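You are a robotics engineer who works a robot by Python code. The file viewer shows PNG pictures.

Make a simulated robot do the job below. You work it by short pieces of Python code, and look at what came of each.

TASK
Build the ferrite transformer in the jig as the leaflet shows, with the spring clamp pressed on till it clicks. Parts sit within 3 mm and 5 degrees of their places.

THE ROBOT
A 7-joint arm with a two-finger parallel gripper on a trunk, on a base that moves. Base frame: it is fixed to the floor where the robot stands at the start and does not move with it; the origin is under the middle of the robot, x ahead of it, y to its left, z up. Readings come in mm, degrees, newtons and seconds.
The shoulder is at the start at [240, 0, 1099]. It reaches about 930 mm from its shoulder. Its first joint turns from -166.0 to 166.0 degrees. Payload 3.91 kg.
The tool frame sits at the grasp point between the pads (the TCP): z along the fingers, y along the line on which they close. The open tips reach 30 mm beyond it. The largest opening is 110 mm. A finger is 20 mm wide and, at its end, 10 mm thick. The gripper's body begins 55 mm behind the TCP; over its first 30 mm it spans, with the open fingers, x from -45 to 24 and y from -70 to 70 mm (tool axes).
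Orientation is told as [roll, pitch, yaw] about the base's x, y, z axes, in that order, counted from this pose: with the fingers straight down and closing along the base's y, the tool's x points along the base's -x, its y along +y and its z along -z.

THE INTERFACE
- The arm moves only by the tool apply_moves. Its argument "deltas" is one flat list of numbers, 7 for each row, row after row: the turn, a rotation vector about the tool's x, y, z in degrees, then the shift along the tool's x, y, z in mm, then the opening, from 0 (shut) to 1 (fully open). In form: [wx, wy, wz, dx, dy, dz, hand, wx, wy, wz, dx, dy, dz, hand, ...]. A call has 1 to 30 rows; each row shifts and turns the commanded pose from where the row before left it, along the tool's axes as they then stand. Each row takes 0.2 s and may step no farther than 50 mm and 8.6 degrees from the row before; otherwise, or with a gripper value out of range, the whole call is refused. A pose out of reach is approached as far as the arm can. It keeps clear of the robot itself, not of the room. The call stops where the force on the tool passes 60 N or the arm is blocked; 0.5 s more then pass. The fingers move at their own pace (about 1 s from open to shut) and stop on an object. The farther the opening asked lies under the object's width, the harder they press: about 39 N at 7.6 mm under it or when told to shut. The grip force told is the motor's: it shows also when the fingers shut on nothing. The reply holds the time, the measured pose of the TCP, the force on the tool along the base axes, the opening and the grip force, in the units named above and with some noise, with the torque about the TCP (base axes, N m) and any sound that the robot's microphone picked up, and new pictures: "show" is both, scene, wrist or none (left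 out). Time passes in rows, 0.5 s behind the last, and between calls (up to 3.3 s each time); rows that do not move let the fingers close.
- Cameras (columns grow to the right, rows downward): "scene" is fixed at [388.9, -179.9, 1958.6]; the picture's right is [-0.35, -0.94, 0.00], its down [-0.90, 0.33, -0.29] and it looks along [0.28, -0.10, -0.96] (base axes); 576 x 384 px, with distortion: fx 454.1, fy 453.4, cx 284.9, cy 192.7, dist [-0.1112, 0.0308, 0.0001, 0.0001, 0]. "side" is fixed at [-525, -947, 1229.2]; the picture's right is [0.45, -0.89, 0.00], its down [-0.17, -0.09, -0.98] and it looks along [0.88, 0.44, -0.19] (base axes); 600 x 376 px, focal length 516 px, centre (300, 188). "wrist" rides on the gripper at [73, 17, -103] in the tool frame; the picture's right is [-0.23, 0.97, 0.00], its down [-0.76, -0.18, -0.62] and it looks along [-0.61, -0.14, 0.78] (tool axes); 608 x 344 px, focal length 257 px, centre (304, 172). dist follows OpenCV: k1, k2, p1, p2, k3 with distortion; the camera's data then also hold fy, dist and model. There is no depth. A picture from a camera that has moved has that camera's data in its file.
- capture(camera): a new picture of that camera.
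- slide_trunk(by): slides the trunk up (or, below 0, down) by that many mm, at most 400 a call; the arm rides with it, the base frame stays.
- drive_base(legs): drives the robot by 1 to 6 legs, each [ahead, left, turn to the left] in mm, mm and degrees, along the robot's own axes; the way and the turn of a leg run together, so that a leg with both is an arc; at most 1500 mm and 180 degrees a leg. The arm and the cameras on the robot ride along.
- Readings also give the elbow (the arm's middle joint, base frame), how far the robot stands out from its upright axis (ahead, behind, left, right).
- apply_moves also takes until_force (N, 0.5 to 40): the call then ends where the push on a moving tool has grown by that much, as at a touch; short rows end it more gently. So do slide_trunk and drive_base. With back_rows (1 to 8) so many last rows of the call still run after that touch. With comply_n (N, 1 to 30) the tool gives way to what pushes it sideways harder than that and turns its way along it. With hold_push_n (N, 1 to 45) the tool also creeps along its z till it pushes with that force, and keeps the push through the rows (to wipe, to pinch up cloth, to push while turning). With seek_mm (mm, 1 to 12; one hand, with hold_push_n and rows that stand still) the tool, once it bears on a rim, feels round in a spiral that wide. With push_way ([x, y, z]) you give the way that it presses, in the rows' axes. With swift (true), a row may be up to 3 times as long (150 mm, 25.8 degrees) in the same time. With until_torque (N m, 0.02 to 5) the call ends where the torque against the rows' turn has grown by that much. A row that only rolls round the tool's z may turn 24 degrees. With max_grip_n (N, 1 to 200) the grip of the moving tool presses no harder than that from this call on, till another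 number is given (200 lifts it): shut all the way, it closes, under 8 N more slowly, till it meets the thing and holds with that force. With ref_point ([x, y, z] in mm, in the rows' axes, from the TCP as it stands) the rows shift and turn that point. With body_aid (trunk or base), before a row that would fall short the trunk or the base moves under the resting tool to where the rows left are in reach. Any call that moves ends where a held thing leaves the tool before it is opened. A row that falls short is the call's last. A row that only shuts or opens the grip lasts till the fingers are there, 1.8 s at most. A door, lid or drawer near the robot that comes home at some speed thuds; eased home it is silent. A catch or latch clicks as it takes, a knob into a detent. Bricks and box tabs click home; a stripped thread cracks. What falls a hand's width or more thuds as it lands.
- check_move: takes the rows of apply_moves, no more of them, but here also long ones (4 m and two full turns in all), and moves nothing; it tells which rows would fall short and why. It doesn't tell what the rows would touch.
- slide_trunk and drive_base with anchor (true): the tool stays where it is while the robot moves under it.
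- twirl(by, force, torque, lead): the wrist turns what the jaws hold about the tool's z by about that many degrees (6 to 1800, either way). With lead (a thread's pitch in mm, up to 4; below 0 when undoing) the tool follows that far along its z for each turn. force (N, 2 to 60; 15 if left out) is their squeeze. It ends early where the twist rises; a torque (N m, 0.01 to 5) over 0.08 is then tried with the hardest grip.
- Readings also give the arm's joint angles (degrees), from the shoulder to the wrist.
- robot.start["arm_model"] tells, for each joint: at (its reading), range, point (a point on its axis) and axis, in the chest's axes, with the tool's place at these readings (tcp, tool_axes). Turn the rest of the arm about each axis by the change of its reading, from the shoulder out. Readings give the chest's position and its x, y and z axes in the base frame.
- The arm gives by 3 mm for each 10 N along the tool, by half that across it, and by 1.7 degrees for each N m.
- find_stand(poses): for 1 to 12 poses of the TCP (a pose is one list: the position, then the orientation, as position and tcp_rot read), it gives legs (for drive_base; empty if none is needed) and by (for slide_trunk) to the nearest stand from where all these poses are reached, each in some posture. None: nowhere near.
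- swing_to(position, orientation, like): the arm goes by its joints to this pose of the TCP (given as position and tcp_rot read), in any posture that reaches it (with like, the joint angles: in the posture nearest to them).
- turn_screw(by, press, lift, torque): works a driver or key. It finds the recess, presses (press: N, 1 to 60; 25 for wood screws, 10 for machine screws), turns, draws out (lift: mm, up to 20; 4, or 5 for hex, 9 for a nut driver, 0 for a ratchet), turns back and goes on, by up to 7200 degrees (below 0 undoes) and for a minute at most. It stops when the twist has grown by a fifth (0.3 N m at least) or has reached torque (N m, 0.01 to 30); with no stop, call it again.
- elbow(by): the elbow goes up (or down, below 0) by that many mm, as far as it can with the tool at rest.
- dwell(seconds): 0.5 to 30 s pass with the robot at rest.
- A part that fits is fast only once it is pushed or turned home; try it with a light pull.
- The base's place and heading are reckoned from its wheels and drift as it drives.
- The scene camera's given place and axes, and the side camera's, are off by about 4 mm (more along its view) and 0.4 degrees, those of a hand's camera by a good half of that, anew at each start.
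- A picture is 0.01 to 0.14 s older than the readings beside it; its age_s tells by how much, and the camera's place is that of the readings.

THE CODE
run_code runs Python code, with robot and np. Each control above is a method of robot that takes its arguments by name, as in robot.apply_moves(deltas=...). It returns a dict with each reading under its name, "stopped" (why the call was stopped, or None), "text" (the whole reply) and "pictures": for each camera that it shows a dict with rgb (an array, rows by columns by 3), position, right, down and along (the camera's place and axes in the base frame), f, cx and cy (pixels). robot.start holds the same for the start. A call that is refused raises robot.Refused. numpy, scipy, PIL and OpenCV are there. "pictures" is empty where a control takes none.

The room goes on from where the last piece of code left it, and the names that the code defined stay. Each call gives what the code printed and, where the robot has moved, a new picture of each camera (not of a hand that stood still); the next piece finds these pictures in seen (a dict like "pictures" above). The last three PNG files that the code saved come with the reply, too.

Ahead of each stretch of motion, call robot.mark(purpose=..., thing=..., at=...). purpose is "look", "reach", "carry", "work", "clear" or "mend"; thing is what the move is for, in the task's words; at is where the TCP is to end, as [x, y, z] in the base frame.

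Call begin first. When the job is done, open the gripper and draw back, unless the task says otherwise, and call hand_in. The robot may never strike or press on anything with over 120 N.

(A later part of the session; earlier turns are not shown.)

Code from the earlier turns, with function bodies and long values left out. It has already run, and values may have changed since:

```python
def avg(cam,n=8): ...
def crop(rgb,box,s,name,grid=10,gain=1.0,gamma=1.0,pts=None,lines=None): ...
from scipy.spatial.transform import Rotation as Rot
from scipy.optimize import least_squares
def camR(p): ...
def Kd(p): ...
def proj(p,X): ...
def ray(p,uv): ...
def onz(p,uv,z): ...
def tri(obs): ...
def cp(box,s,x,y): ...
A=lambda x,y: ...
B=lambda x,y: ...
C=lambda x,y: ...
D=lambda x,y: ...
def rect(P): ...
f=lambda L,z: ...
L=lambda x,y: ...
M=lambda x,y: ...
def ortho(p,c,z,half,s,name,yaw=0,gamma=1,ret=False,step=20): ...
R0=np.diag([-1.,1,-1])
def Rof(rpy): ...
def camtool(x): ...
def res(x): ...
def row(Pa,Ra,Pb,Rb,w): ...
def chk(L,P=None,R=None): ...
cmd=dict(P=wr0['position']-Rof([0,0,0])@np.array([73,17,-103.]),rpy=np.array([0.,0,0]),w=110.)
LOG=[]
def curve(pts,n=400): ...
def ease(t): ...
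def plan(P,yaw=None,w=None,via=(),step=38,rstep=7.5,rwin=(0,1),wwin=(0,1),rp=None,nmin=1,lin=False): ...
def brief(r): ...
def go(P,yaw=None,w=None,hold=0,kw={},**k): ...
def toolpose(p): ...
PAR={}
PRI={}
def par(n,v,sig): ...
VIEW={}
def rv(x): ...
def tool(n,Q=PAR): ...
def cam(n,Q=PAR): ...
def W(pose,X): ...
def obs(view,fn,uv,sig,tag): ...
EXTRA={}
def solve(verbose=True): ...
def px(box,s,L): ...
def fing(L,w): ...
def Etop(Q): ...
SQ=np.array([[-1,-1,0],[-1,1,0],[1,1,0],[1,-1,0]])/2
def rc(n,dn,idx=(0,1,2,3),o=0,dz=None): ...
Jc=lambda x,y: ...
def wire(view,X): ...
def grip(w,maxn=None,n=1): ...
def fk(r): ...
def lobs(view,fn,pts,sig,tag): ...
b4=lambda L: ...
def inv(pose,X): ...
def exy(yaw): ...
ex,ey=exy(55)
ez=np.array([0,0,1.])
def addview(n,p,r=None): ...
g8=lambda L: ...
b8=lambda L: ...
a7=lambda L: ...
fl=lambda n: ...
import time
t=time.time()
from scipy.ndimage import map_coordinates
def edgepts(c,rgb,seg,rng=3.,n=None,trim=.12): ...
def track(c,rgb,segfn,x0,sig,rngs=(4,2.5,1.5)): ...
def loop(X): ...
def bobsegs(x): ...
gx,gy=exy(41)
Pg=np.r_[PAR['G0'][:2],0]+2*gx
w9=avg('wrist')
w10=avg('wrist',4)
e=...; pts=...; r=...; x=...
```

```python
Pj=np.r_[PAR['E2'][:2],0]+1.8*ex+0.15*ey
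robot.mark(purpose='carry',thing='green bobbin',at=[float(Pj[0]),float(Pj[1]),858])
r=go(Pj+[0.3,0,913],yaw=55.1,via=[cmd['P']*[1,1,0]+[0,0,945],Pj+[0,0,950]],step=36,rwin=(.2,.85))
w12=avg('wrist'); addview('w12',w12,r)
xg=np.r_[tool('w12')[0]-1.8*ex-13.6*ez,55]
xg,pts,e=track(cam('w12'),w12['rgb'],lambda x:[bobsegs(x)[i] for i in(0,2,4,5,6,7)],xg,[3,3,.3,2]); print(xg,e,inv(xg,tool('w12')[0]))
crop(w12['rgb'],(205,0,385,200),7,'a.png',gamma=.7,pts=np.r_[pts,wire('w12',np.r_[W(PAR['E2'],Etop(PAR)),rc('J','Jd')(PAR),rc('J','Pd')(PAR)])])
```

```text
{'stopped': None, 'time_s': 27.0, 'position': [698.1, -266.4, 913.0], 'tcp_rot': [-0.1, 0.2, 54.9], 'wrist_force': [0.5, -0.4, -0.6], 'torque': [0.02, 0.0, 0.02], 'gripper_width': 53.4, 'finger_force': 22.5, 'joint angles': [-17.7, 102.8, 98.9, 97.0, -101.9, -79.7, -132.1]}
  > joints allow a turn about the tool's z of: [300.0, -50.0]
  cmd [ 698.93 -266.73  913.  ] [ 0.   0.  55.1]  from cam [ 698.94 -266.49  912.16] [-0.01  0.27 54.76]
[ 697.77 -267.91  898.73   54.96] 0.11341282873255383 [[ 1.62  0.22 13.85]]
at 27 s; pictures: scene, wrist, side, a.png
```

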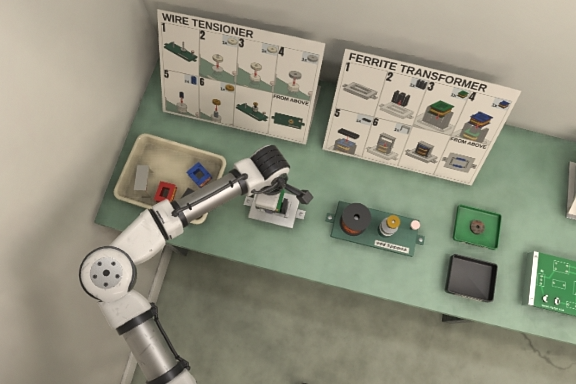

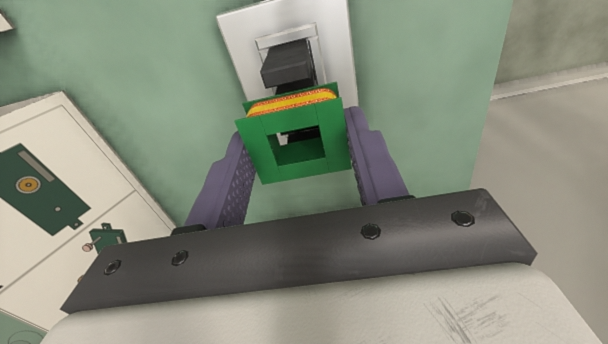

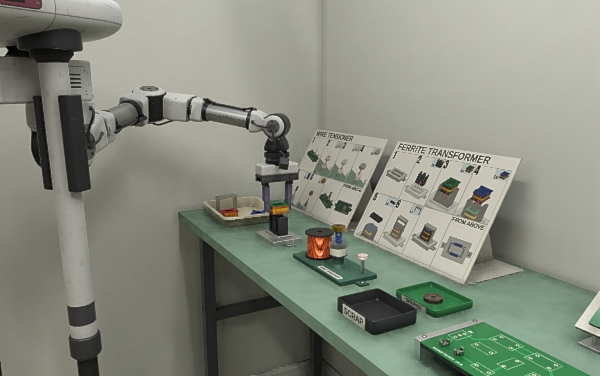

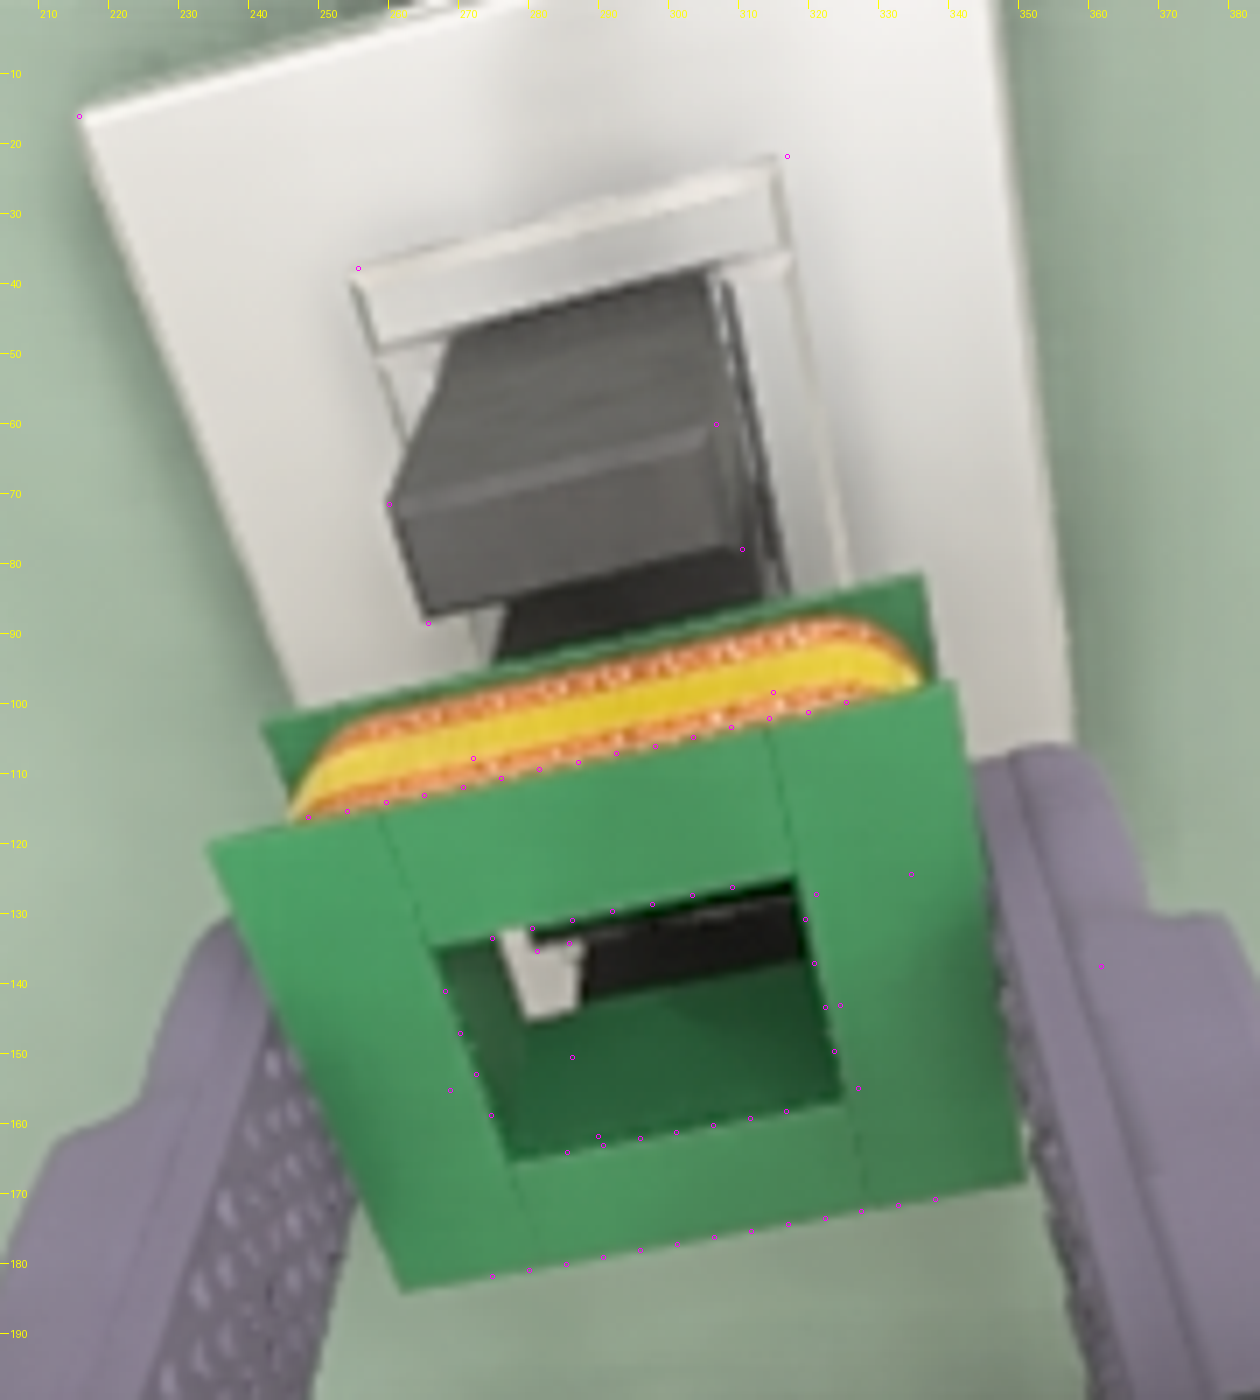

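```python
obs('w12',lambda Q:W(Q['E2'],Etop(Q)[[0,1,2,3,6]]),b4([(384,499),(714,421),(425,620),(741,546),(533,945)]),.5,'Etop')
obs('w12',rc('J','Jd',(0,)),b4([(77,112)]),.5,'J')
lobs('w12',rc('J','Jd',(1,2)),b4([(1001,3),(1076,738)]),.5,'Jb'); lobs('w12',rc('J','Jd',(0,3)),b4([(296,703)]),.5,'Jc')
obs('w12',rc('J','Pd',(0,1)),b4([(346,268),(778,156)]),.5,'P')
def addtrack(view,name,segf,idx,sig=.6):
    for i in idx:
        p=edgepts(cam(view),VIEW[view]['rgb'],segf(TR[view,name],PAR)[i],1.5,n=3)
        if len(p): lobs(view,(lambda i:lambda Q:segf(Q[name],Q)[i])(i),p,sig,name+str(i))
def bobsegs(x,Q=PAR): return loop(W(x,SQ*[*Q['Gd'][:2],0]))+loop(W(x,SQ*[*Q['Gd'][2:],0]))
TR={}
for v,n,idx in [('w9','G0',range(8)),('w9','R0',range(8)),('w10','R0',range(8)),('w10','G0',(0,2,4,5,6,7)),('w9','B0',(0,3,4,6,7)),('w10','B0',(0,3,4,6,7))]:
    x,pts,e=track(cam(v),VIEW[v]['rgb'],lambda x:[bobsegs(x)[i] for i in idx],PAR[n],[3,3,.5,2]); TR[v,n]=x; print(v,n,x-PAR[n],e)
    if n!='B0': addtrack(v,n,bobsegs,idx)
solve()
xg,pts,e=track(cam('w12'),w12['rgb'],lambda x:[bobsegs(x)[i] for i in(0,2,4,5,6,7)],xg,[3,3,1,2]); print(xg,e,inv(xg,tool('w12')[0]))
print('bobbin in E frame',inv(PAR['E2'],xg[:3]),xg[3]-PAR['E2'][3])
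for v in VIEW:
    if 'cmd' in VIEW[v]: print(v,tool(v)[0]-VIEW[v]['cmd']['P'],PAR['v_'+v])
```

```text
w9 G0 [ 0.38  0.66 -0.22  0.02] 0.1632518253952141
w9 R0 [ 0.26  0.21  0.13 -0.25] 0.26685240252236253
w10 R0 [ 0.45 -1.03 -0.9  -0.26] 0.2547090322146501
w10 G0 [ 0.03 -0.9  -0.44 -0.06] 0.08643023807789857
w9 B0 [ 0.29  0.77 -0.29 -0.18] 0.1444719717943575
w10 B0 [ 0.22 -0.47 -1.12 -0.2 ] 0.15881768971920754
wc [ 0.9   3.54  1.15  0.18  0.02 -0.13] +- [0.55 0.32 0.92 0.09 0.12 0.1 ]
scene [-0.88 -1.67  0.28 -0.04 -0.26 -0.27] +- [3.3  3.54 2.8  0.17 0.17 0.11]
side [ 0.36 -0.4  -0.98 -0.05  0.26 -0.21] +- [5.39 3.94 3.64 0.27 0.22 0.15]
fing [ 9.74 29.9   0.38] +- [0.17 0.49 0.28]
floor [800.01] +- [1.14]
E0 [947.03  -9.06 854.75  55.76] +- [0.6  0.51 1.09 0.19]
Ed [64.75 26.92  9.98 19.97] +- [0.34 0.14 0.13 0.22]
C0 [880.31  31.73 859.54  67.51] +- [0.52 0.67 1.18 0.22]
Cd [31.18 68.97] +- [0.3 0.4]
G0 [890.54 -52.29 821.6   41.01] +- [0.52 0.43 1.1  0.19]
Gd [43.87 54.11 20.56 27.78] +- [0.19 0.22 0.14 0.14]
J [ 697.31 -268.44  810.97   54.87] +- [0.5  0.48 1.13 0.14]
Jd [118.86  89.17] +- [0.49 0.38]
Pd [81.06 44.8 ] +- [0.47 0.38]
E1 [ 697.16 -268.11  893.57   55.87] +- [0.54 0.53 1.2  0.34]
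B0 [ 851.68 -110.31  822.35  112.93] +- [0.54 0.45 1.22 0.23]
R0 [834.4   -9.41 821.74  54.78] +- [0.48 0.51 1.1  0.21]
I0 [799.56 -53.73 808.47  38.01] +- [0.53 0.56 1.46 0.28]
Id [27.05 65.19] +- [0.34 0.42]
E2 [ 697.62 -268.46  866.5    55.01] +- [0.53 0.49 1.1  0.22]
[('tool', 'f110', 0.2), ('tool', 'f42', 0.13), ('w1', 'Etop', 0.2), ('w1', 'Ebot', 0.18), ('scene', 'Etop', 0.45), ('scene', 'Ebot', 0.14), ('side', 'Etop', 0.17), ('w1', 'C', 0.32), ('scene', 'C', 0.16), ('side', 'C', 0.28), ('scene', 'G', 0.36), ('w1', 'G', 0.26), ('w1', 'Gh', 0.15), ('scene', 'J', 0.21), ('side', 'J', 0.22), ('w0', 'J', 0.2), ('w2', 'Etop', 0.31), ('w2', 'Ebot', 0.23), ('w2', 'C', 0.31), ('w2', 'G', 0.22), ('w2', 'Gh', 0.33), ('w4', 'J', 0.62), ('w4', 'P', 0.61), ('scene', 'P', 0.46), ('w4', 'Etop', 0.24), ('w4', 'Ebot', 0.21), ('w5', 'J', 0.65), ('w5', 'P', 0.82), ('w8', 'G', 0.29), ('w8', 'Gh', 0.2), ('w8', 'Gb', 0.15), ('w8', 'B', 0.23), ('w8', 'Bh', 0.27), ('w8', 'Bb', 0.13), ('scene', 'B', 0.47), ('w8', 'R', 0.2), ('w8', 'Rh', 0.25), ('w8', 'Rb', 0.24), ('w2', 'R', 0.16), ('w2', 'Rb', 0.62), ('w1', 'R', 0.33), ('scene', 'R', 0.54), ('w8', 'I', 0.29), ('w8', 'Ib', 0.3), ('scene', 'I', 0.31), ('w7', 'Etop', 0.22), ('w7', 'J', 0.42), ('scene', 'E2', 0.25), ('w12', 'Etop', 0.19), ('w12', 'J', 0.41), ('w12', 'P', 0.69)]
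[ 698.04 -267.31  898.08   54.98] 0.13491575957770485 [[ 1.22  0.32 14.47]]
bobbin in E frame [[ 1.18  0.32 31.58]] -0.02959678655679454
w4 [-0.19  0.99 -1.78] [ 0.13 -0.18  0.06 -0.01  0.    0.  ]
w5 [-0.42  0.04 -0.95] [-0.32  0.45 -0.09  0.    0.    0.01]
w6 [-0.63 -0.22 -0.36] [ 0. -0.  0.  0.  0. -0.]
w7 [-0.46 -1.53 -0.83] [ 0.25 -0.99  0.11 -0.05 -0.02  0.01]
w8 [-0.9   1.25 -0.88] [ 0.26  0.02 -0.86 -0.03 -0.01 -0.  ]
w9 [-0.17  0.54 -2.36] [-0.19 -0.65 -0.17 -0.    0.01 -0.03]
w10 [-0.35 -0.6  -1.75] [-0.27  0.7   0.7   0.01  0.02  0.02]
w11 [-0.02 -1.31 -2.33] [ 0. -0.  0.  0. -0. -0.]
w12 [-0.46  0.61 -0.45] [-0.05  0.33 -0.03  0.02  0.02  0.01]
at 27 s; pictures: none, as the robot has not moved
```

```python
def jigsegs(d):
    # d: apparent shift of the jig (dx,dy,dz,dyaw)
    Jp=PAR['J']+d; Jc_=W(Jp,SQ*[*PAR['Jd'],0]); Ep=PAR['E2']+d; T=W(Ep,Etop(PAR))
    mix=lambda a,b,u,v:np.array([a+(b-a)*u,a+(b-a)*v])
    return [mix(Jc_[0],Jc_[3],0,.4),mix(Jc_[1],Jc_[2],.1,.55),mix(Jc_[0],Jc_[1],0,.35),
            np.array([T[0],T[0]-40*ez]),np.array([T[0],T[2]]),np.array([T[2],T[3]]),np.array([T[0]-51*ez,T[1]-51*ez])]
def jigshift(v,idx=range(7),show=None,x0=(0,0,0,0)):
    d,pts,e=track(cam(v),VIEW[v]['rgb'],lambda d:[jigsegs(d)[i] for i in idx],x0,[2,2,.6,.3],rngs=(3,2,1.5))
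    if show: crop(VIEW[v]['rgb'],(185,0,385,200),6,show,gamma=.7,pts=pts)
    return d,e
dref,e=jigshift('w12',show='b.png'); print(dref,e)
Pt,Rt=tool('w12'); Gh=Rt.T@(xg[:3]-Pt); Gyaw=xg[3]-Rot.from_matrix(Rt@R0).as_euler('xyz',degrees=True)[2]
def rel(v,h,hy,idx=range(7),show='a.png'):
    d,e=jigshift(v,idx,show); d=d-dref; Pt,Rt=tool(v)
    o=inv(PAR['E2']+d,Pt+Rt@h)[0]; y=Rot.from_matrix(Rt@R0).as_euler('xyz',degrees=True)[2]+hy-PAR['E2'][3]-d[3]
    print(v,'shift',d,round(e,2),'part in E frame',o,round(y,2),'tool-cmd',Pt-d[:3]-cmd['P']); return o,y
r=go(cmd['P']+[-.35,-.9,-7.5],via=[cmd['P']+[-.35,-.9,-3]],step=3)
w13=avg('wrist'); addview('w13',w13,r); rel('w13',Gh,Gyaw)
```

```text
[ 0.02 -0.18 -0.76  0.51] 0.17532449723182247
{'stopped': None, 'time_s': 28.1, 'position': [698.0, -268.5, 905.3], 'tcp_rot': [-0.1, 0.3, 54.9], 'wrist_force': [0.4, -0.5, -1.4], 'torque': [-0.01, -0.03, 0.02], 'gripper_width': 53.4, 'finger_force': 22.9, 'joint angles': [-17.3, 102.1, 99.4, 96.6, -101.3, -79.3, -132.2]}
  > joints allow a turn about the tool's z of: [300.0, -50.0]
  cmd [ 698.58 -267.63  905.5 ] [ 0.   0.  55.1]  from cam [ 698.24 -269.43  904.24] [-0.    0.36 54.75]
w13 shift [-0.54 -0.28  0.82 -0.94] 0.19 part in E frame [-0.81 -1.32 22.98] 0.9 tool-cmd [ 0.07 -1.04 -1.55]
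at 28 s; pictures: scene, wrist, side, b.png, a.png
```

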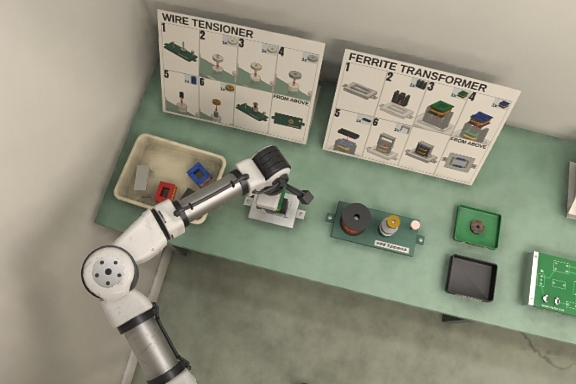

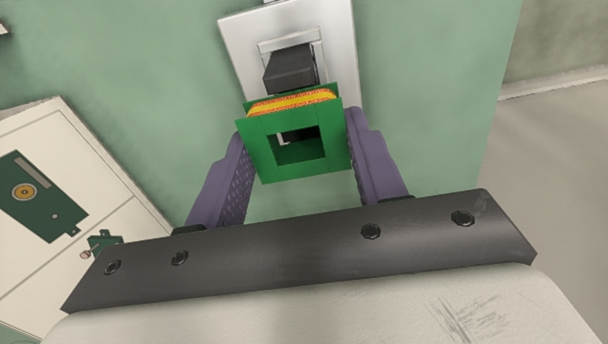

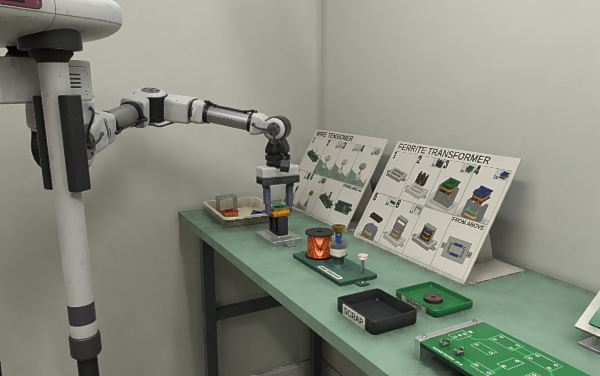

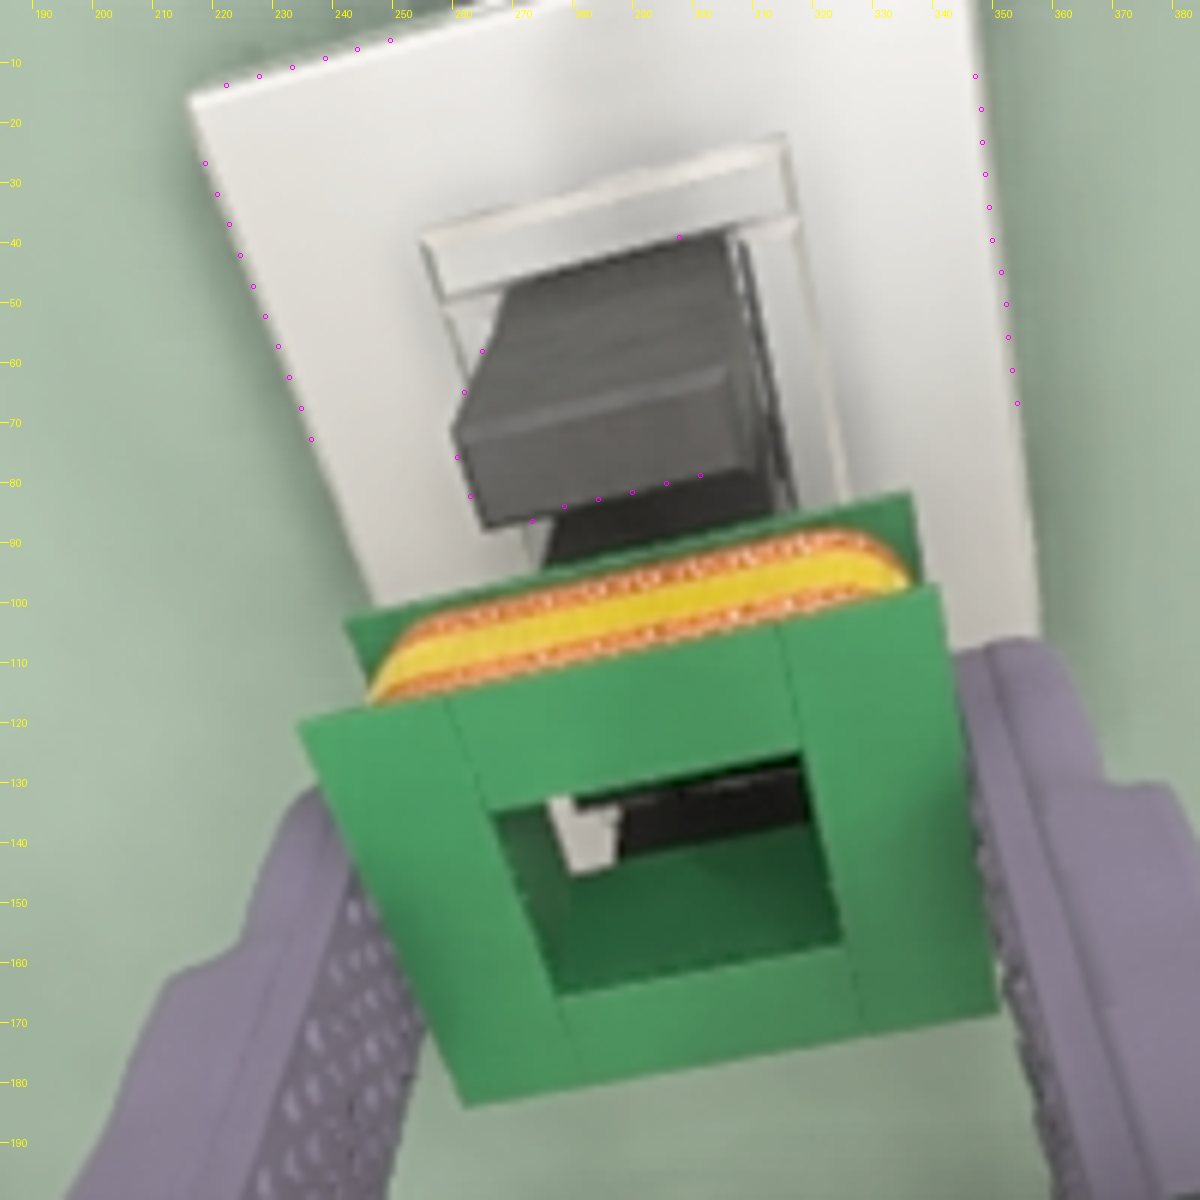

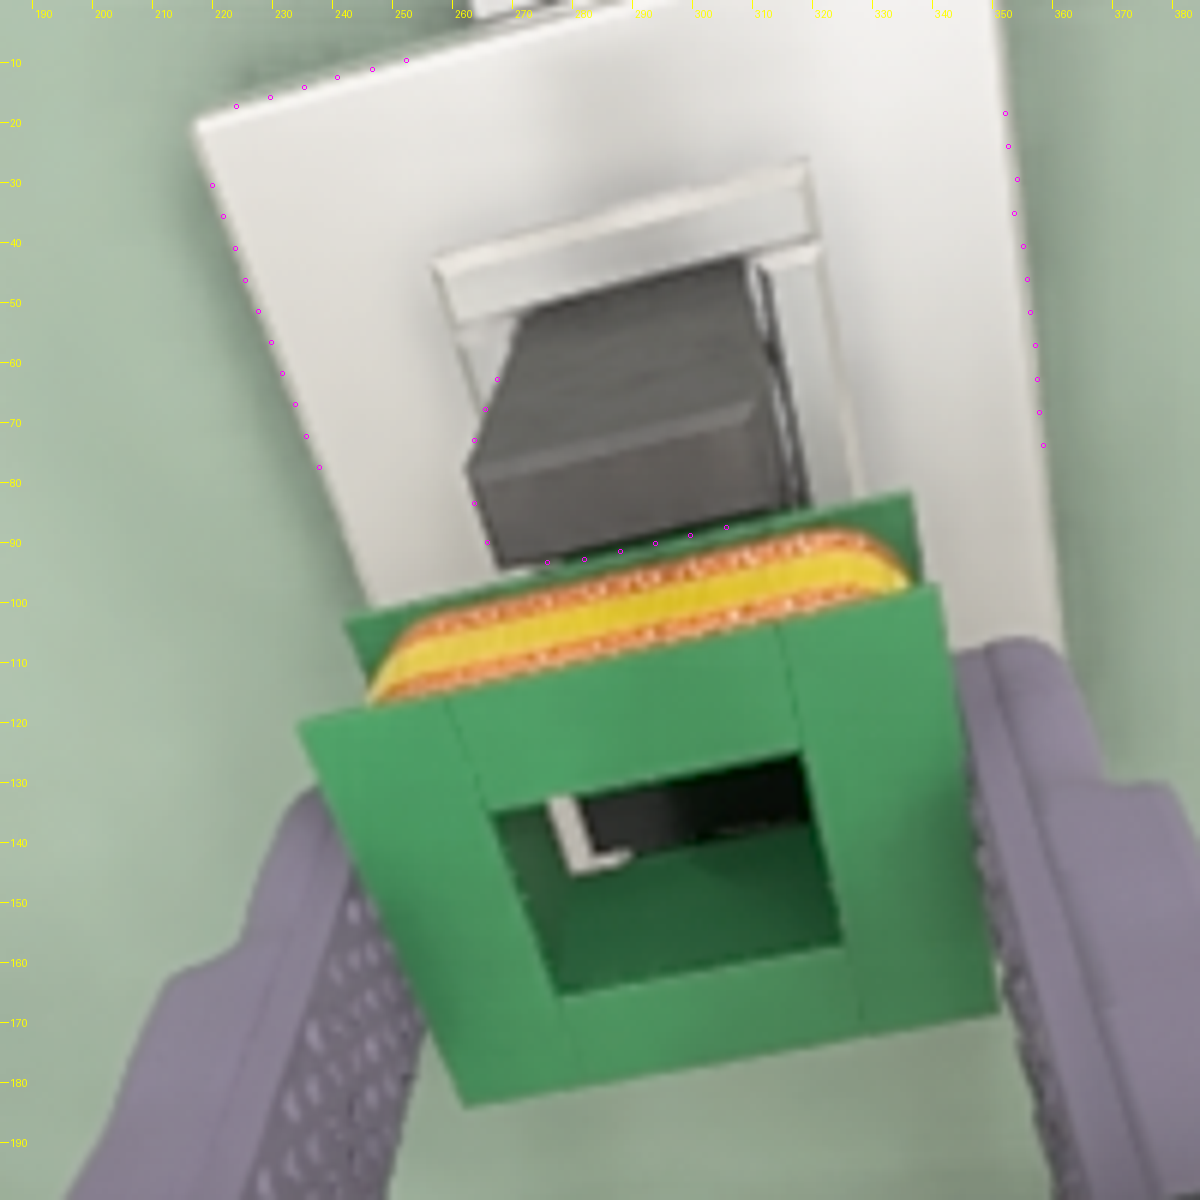

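```python
c6=lambda L:px((185,0),6,L)
obs('w13',lambda Q:W(Q['E2'],Etop(Q)[[0,1,2,3,6]]),c6([(463,467),(757,399),(497,571),(782,506),(590,858)]),.5,'Etop')
obs('w13',rc('J','Jd',(0,)),c6([(192,120)]),.5,'J')
lobs('w13',rc('J','Jd',(1,2)),c6([(998,3),(1064,650)]),.5,'Jb'); lobs('w13',rc('J','Jd',(0,3)),c6([(369,605)]),.5,'Jc')
obs('w13',rc('J','Pd',(0,1)),c6([(428,255),(808,156)]),.5,'P')
solve(False)
Pt,Rt=tool('w13'); print(inv(PAR['E2'],Pt+Rt@Gh),Pt-cmd['P'])
IDX=(0,1,2,3,4); dref,e=jigshift('w12',IDX); print(dref); rel('w13',Gh,Gyaw,IDX,None)
for v in ['w9','w10','w12','w13']:
    print(v,tool(v)[0]-fk(VIEW[v]['r'])[0])
crop(w13['rgb'],(255,75,335,160),14,'a.png',gamma=.5)
```

```text
[[-0.37 -1.45 24.06]] [ 0.24 -0.88 -0.44]
[ 0.11 -0.12 -0.48  0.25]
w13 shift [-0.17  0.11  0.18 -0.13] 0.09 part in E frame [-0.36 -1.66 23.88] 0.17 tool-cmd [ 0.41 -0.99 -0.62]
w9 [-0.58  0.22 -2.13]
w10 [-0.5  -0.64 -1.7 ]
w12 [-0.56 -0.3  -0.82]
w13 [-1.01 -0.55 -1.06]
at 28 s; pictures: a.png
```

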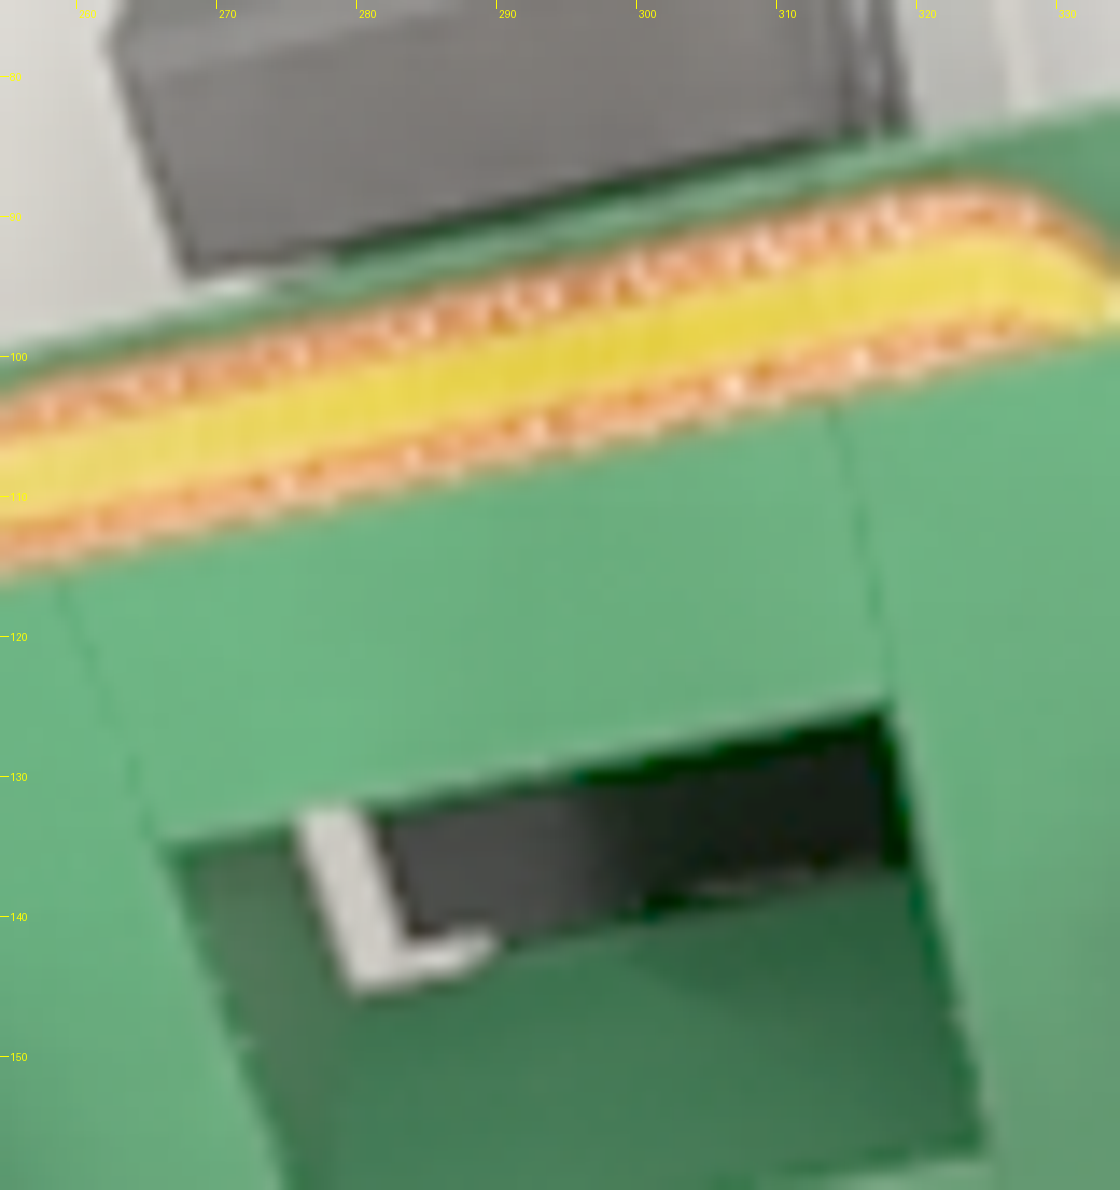

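```python
r=go(cmd['P']+0.3*ex+1.45*ey-0.7*ez,step=1.0)
w14=avg('wrist'); addview('w14',w14,r); rel('w14',Gh,Gyaw,IDX,None)
crop(w14['rgb'],(255,75,335,160),14,'a.png',gamma=.5)
```

```text
{'stopped': None, 'time_s': 28.7, 'position': [697.9, -267.3, 903.9], 'tcp_rot': [-0.1, 0.2, 54.9], 'wrist_force': [-0.1, -1.3, -1.0], 'torque': [-0.01, -0.02, 0.0], 'gripper_width': 53.4, 'finger_force': 22.8, 'joint angles': [-17.5, 102.1, 99.3, 97.0, -101.2, -79.3, -132.3]}
  > joints allow a turn about the tool's z of: [300.0, -50.0]
  cmd [ 697.57 -266.56  904.8 ] [ 0.   0.  55.1]  from cam [ 697.57 -267.34  904.65] [ 0.03  0.35 54.8 ]
w14 shift [-0.61  0.13 -0.14 -0.12] 0.16 part in E frame [ 0.24 -0.45 23.41] 0.18 tool-cmd [ 0.77 -0.89 -0.39]
at 29 s; pictures: scene, wrist, side, a.png
```

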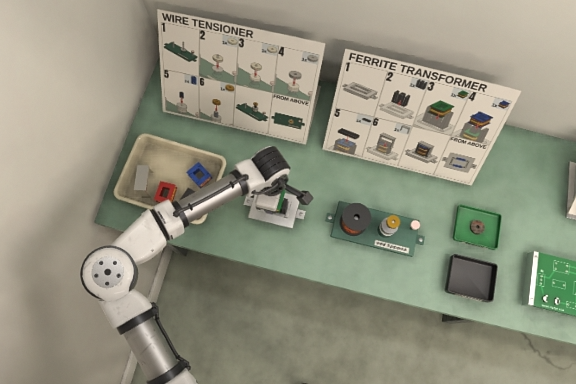

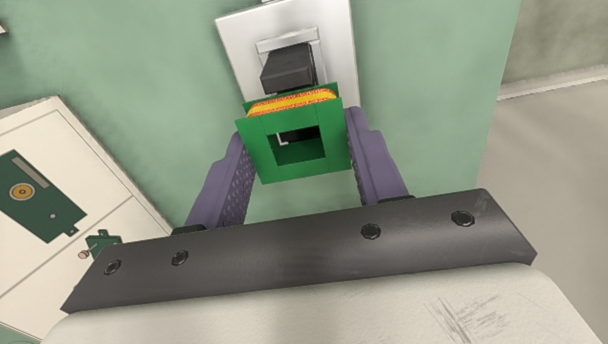

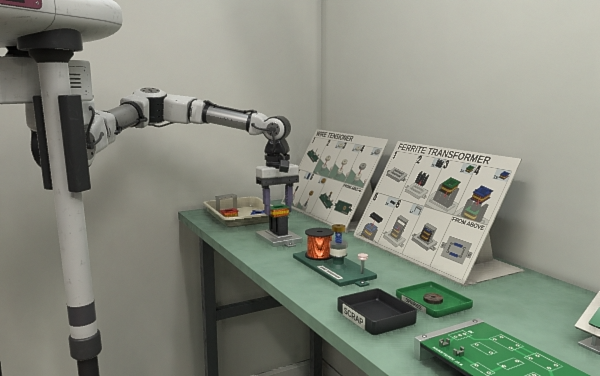

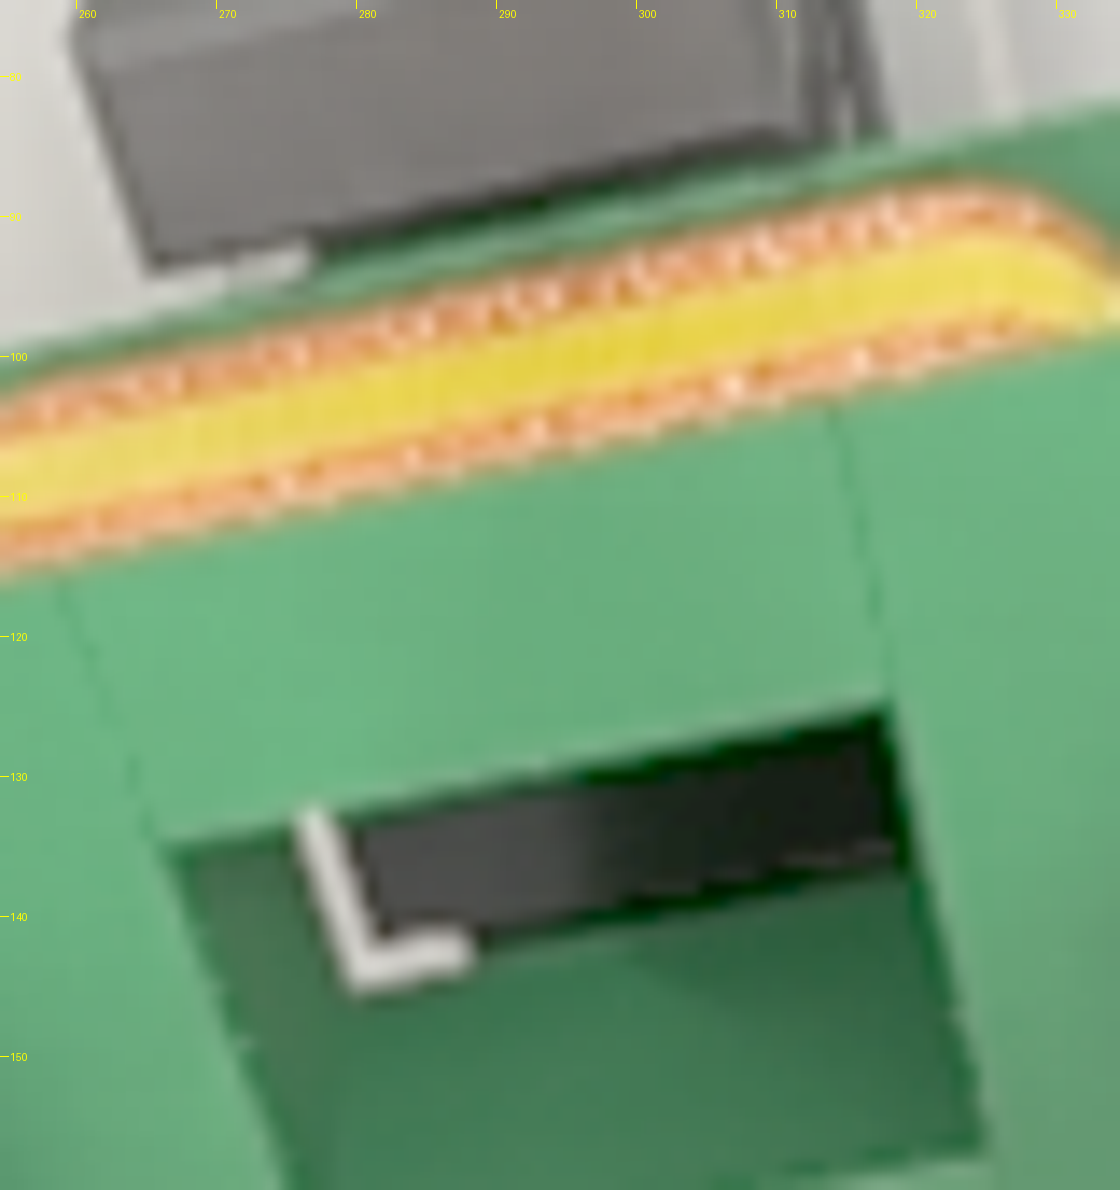

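```python
Pn=cmd['P']-0.15*ex+0.3*ey; Pins=Pn.copy()
def rows_to(pts,**kw):
    d=[];Pa=cmd['P'];R=Rof(cmd['rpy'])
    for P in pts: d+=row(Pa,R,P,R,cmd['w']); Pa=np.array(P,float)
    r=robot.apply_moves(deltas=[float(x) for x in d],show='wrist',**kw); cmd['P']=Pa.copy(); LOG.append((dict(cmd),r)); brief(r)
    print('  cmd',cmd['P'],'cam',toolpose(r['pictures']['wrist'])[0]); return r
dz=np.cumsum([1,1.2,1.5,1.8,2.5,3]+[4]*8+[2.5,2,1.5,1.5,1.5])
r=rows_to([Pn-z*ez for z in dz],until_force=8)
w15=avg('wrist'); addview('w15',w15,r); rel('w15',Gh,Gyaw,(0,1,2,3),'a.png')
```

```text
{'stopped': "stopped in row 19: the force on the tool changed by as much as was asked; the commanded pose now lies on the row's line, as far along as the tool got", 'time_s': 32.9, 'position': [696.2, -266.3, 857.2], 'tcp_rot': [-0.1, 0.2, 54.9], 'wrist_force': [1.1, 0.5, 0.0], 'torque': [0.04, 0.03, 0.0], 'gripper_width': 53.4, 'finger_force': 23.0, 'joint angles': [-16.9, 98.7, 103.0, 96.9, -97.4, -76.0, -133.1]}
  > joints allow a turn about the tool's z of: [300.0, -40.0]
  > stopped in row 19: the force on the tool changed by as much as was asked; the commanded pose now lies on the row's line, as far along as the tool got
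  cmd [ 697.24 -266.51  852.8 ] cam [ 697.18 -266.5   857.77]
w15 shift [-0.58  0.52  0.44 -0.39] 0.11 part in E frame [  0.05   0.74 -23.96] 0.45 tool-cmd [ 0.03 -0.41  4.24]
at 33 s; pictures: scene, wrist, side, a.png
```

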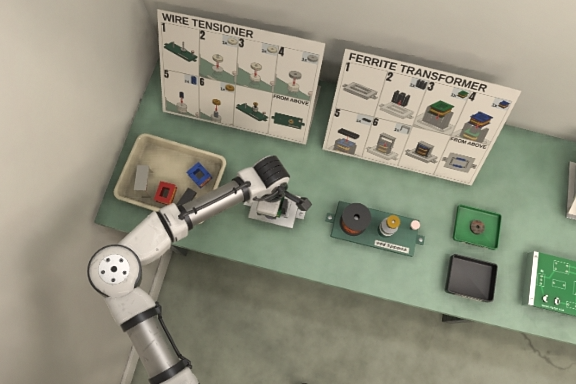

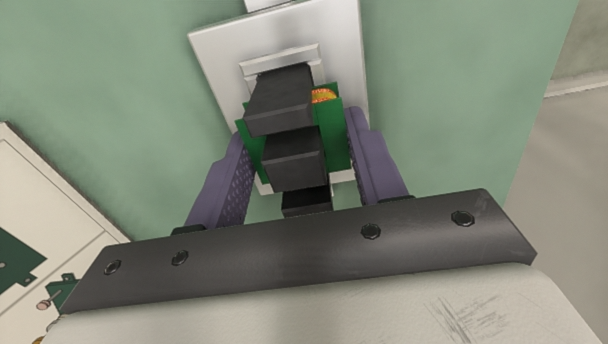

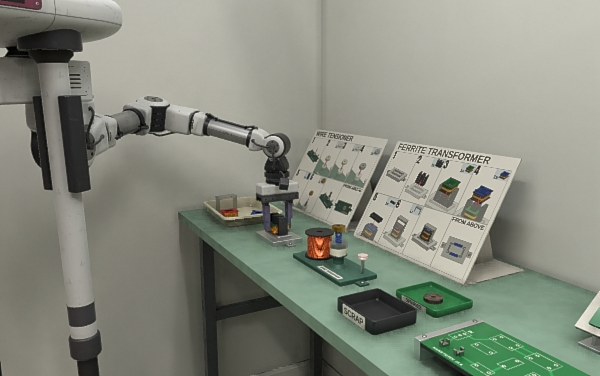

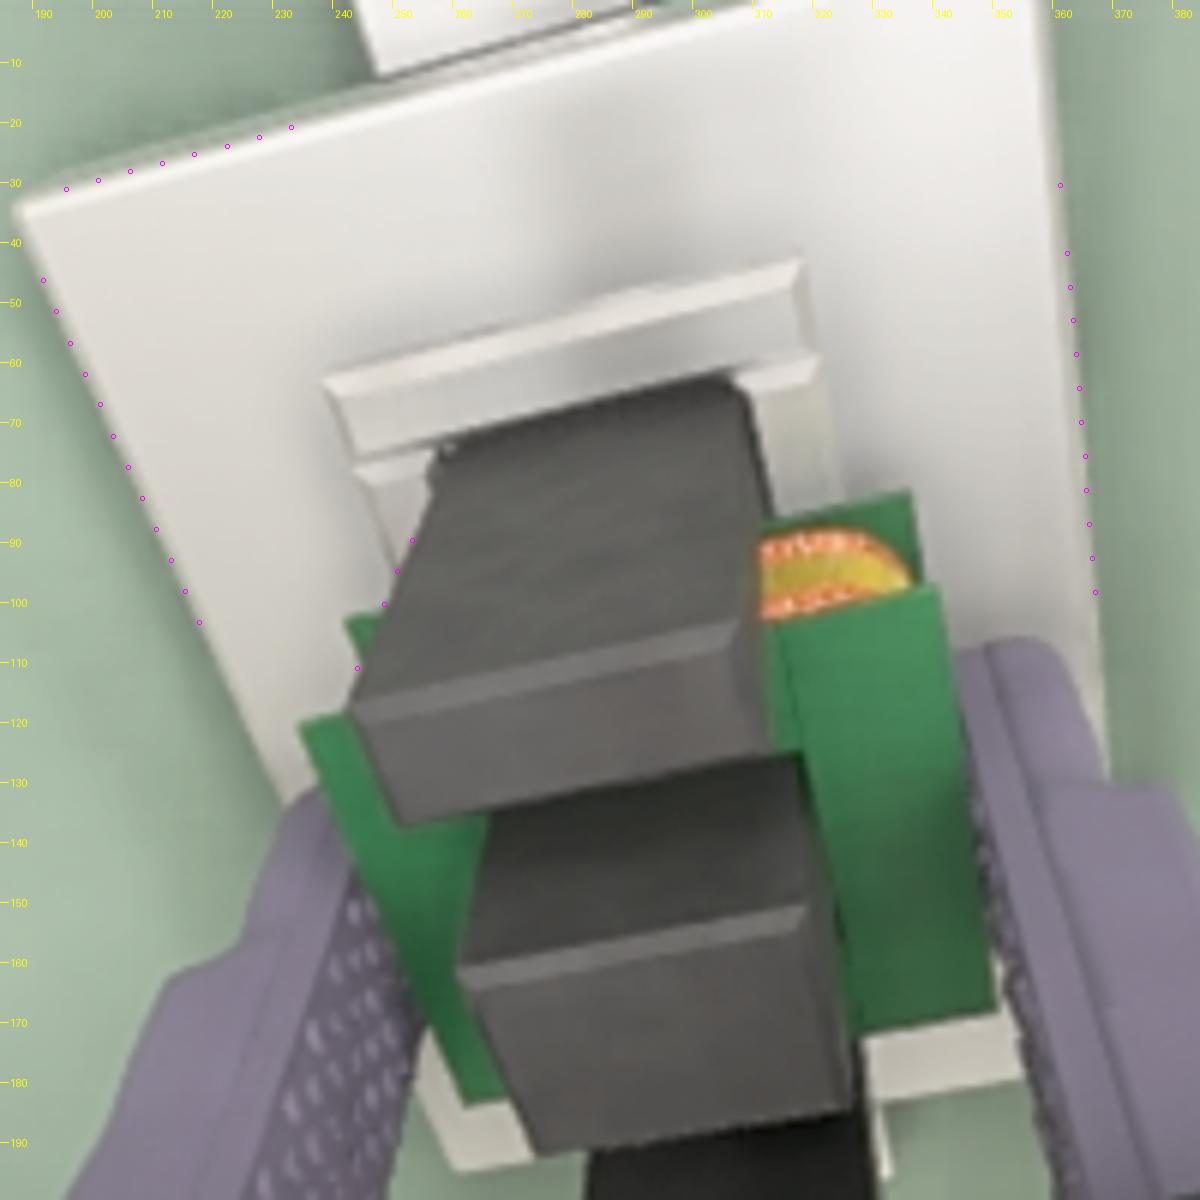

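```python
cmd['P'][2]=857.6
print('tray rim in blue frame',inv(PAR['B0'],[onz(cam('w8'),q,831) for q in b8([(0,60),(100,0)])]),inv(PAR['B0'],[onz(cam('scene'),q,831) for q in [A(1110,380),A(980,740)]]))
robot.mark(purpose='clear',thing='green bobbin',at=[697,-266.5,915])
r=grip(64)
w16=avg('wrist'); addview('w16',w16,r)
Pb=np.r_[PAR['B0'][:2],0]
robot.mark(purpose='reach',thing='blue bobbin',at=[float(Pb[0]),float(Pb[1]),836])
r=go(Pb+[0,.6,864],yaw=113,w=64,via=[cmd['P']*[1,1,0]+[0,0,950],Pb+[0,0,935]],step=32,rwin=(.25,.9),hold=1)
w17=avg('wrist'); addview('w17',w17,r)
BI=(1,3,4,5,6,7)
x,pts,e=track(cam('w17'),w17['rgb'],lambda x:[bobsegs(x)[i] for i in range(8)],PAR['B0'],[3,3,.7,2]); print(x,e)
print('TCP in blue frame',inv(x,tool('w17')[0]))
crop(w17['rgb'],(215,40,445,190),6,'a.png',gamma=.7,pts=pts,lines=[wire('w17',s) for s in bobsegs(x)])
crop(w16['rgb'],(185,20,385,220),6,'b.png',gamma=.7)
```

```text
tray rim in blue frame [[-40.52  40.92   8.75]
 [-29.88  47.01   8.75]] [[-55.93  27.94   8.75]
 [ 34.4   79.76   8.75]]
{'stopped': None, 'time_s': 33.7, 'position': [697.3, -265.6, 858.3], 'tcp_rot': [-0.1, 0.2, 54.9], 'wrist_force': [-0.3, -0.6, -0.6], 'torque': [0.01, 0.0, 0.03], 'gripper_width': 64.4, 'finger_force': 0.0, 'joint angles': [-17.0, 98.7, 103.0, 97.0, -97.4, -76.0, -133.0]}
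  > mean force: [0.33, -0.27, 0.23]
  > joints allow a turn about the tool's z of: [300.0, -40.0]
{'stopped': None, 'time_s': 37.2, 'position': [851.7, -109.0, 866.6], 'tcp_rot': [0.2, -0.1, 113.1], 'wrist_force': [-0.4, -0.2, -0.9], 'torque': [-0.01, 0.0, 0.02], 'gripper_width': 64.4, 'finger_force': 0.1, 'joint angles': [-24.4, 98.2, 105.9, 72.2, -103.1, -77.8, -158.1]}
  > joints allow a turn about the tool's z of: [330.0, -10.0]
  cmd [ 851.68 -109.73  864.  ] [  0.   0. 113.]  from cam [ 851.56 -110.26  864.79] [  0.24   0.11 112.81]
[ 850.25 -109.14  821.56  112.8 ] 0.18891242670058933
TCP in blue frame [[-0.99 -1.09 44.14]]
at 37 s; pictures: scene, wrist, side, a.png, b.png
```

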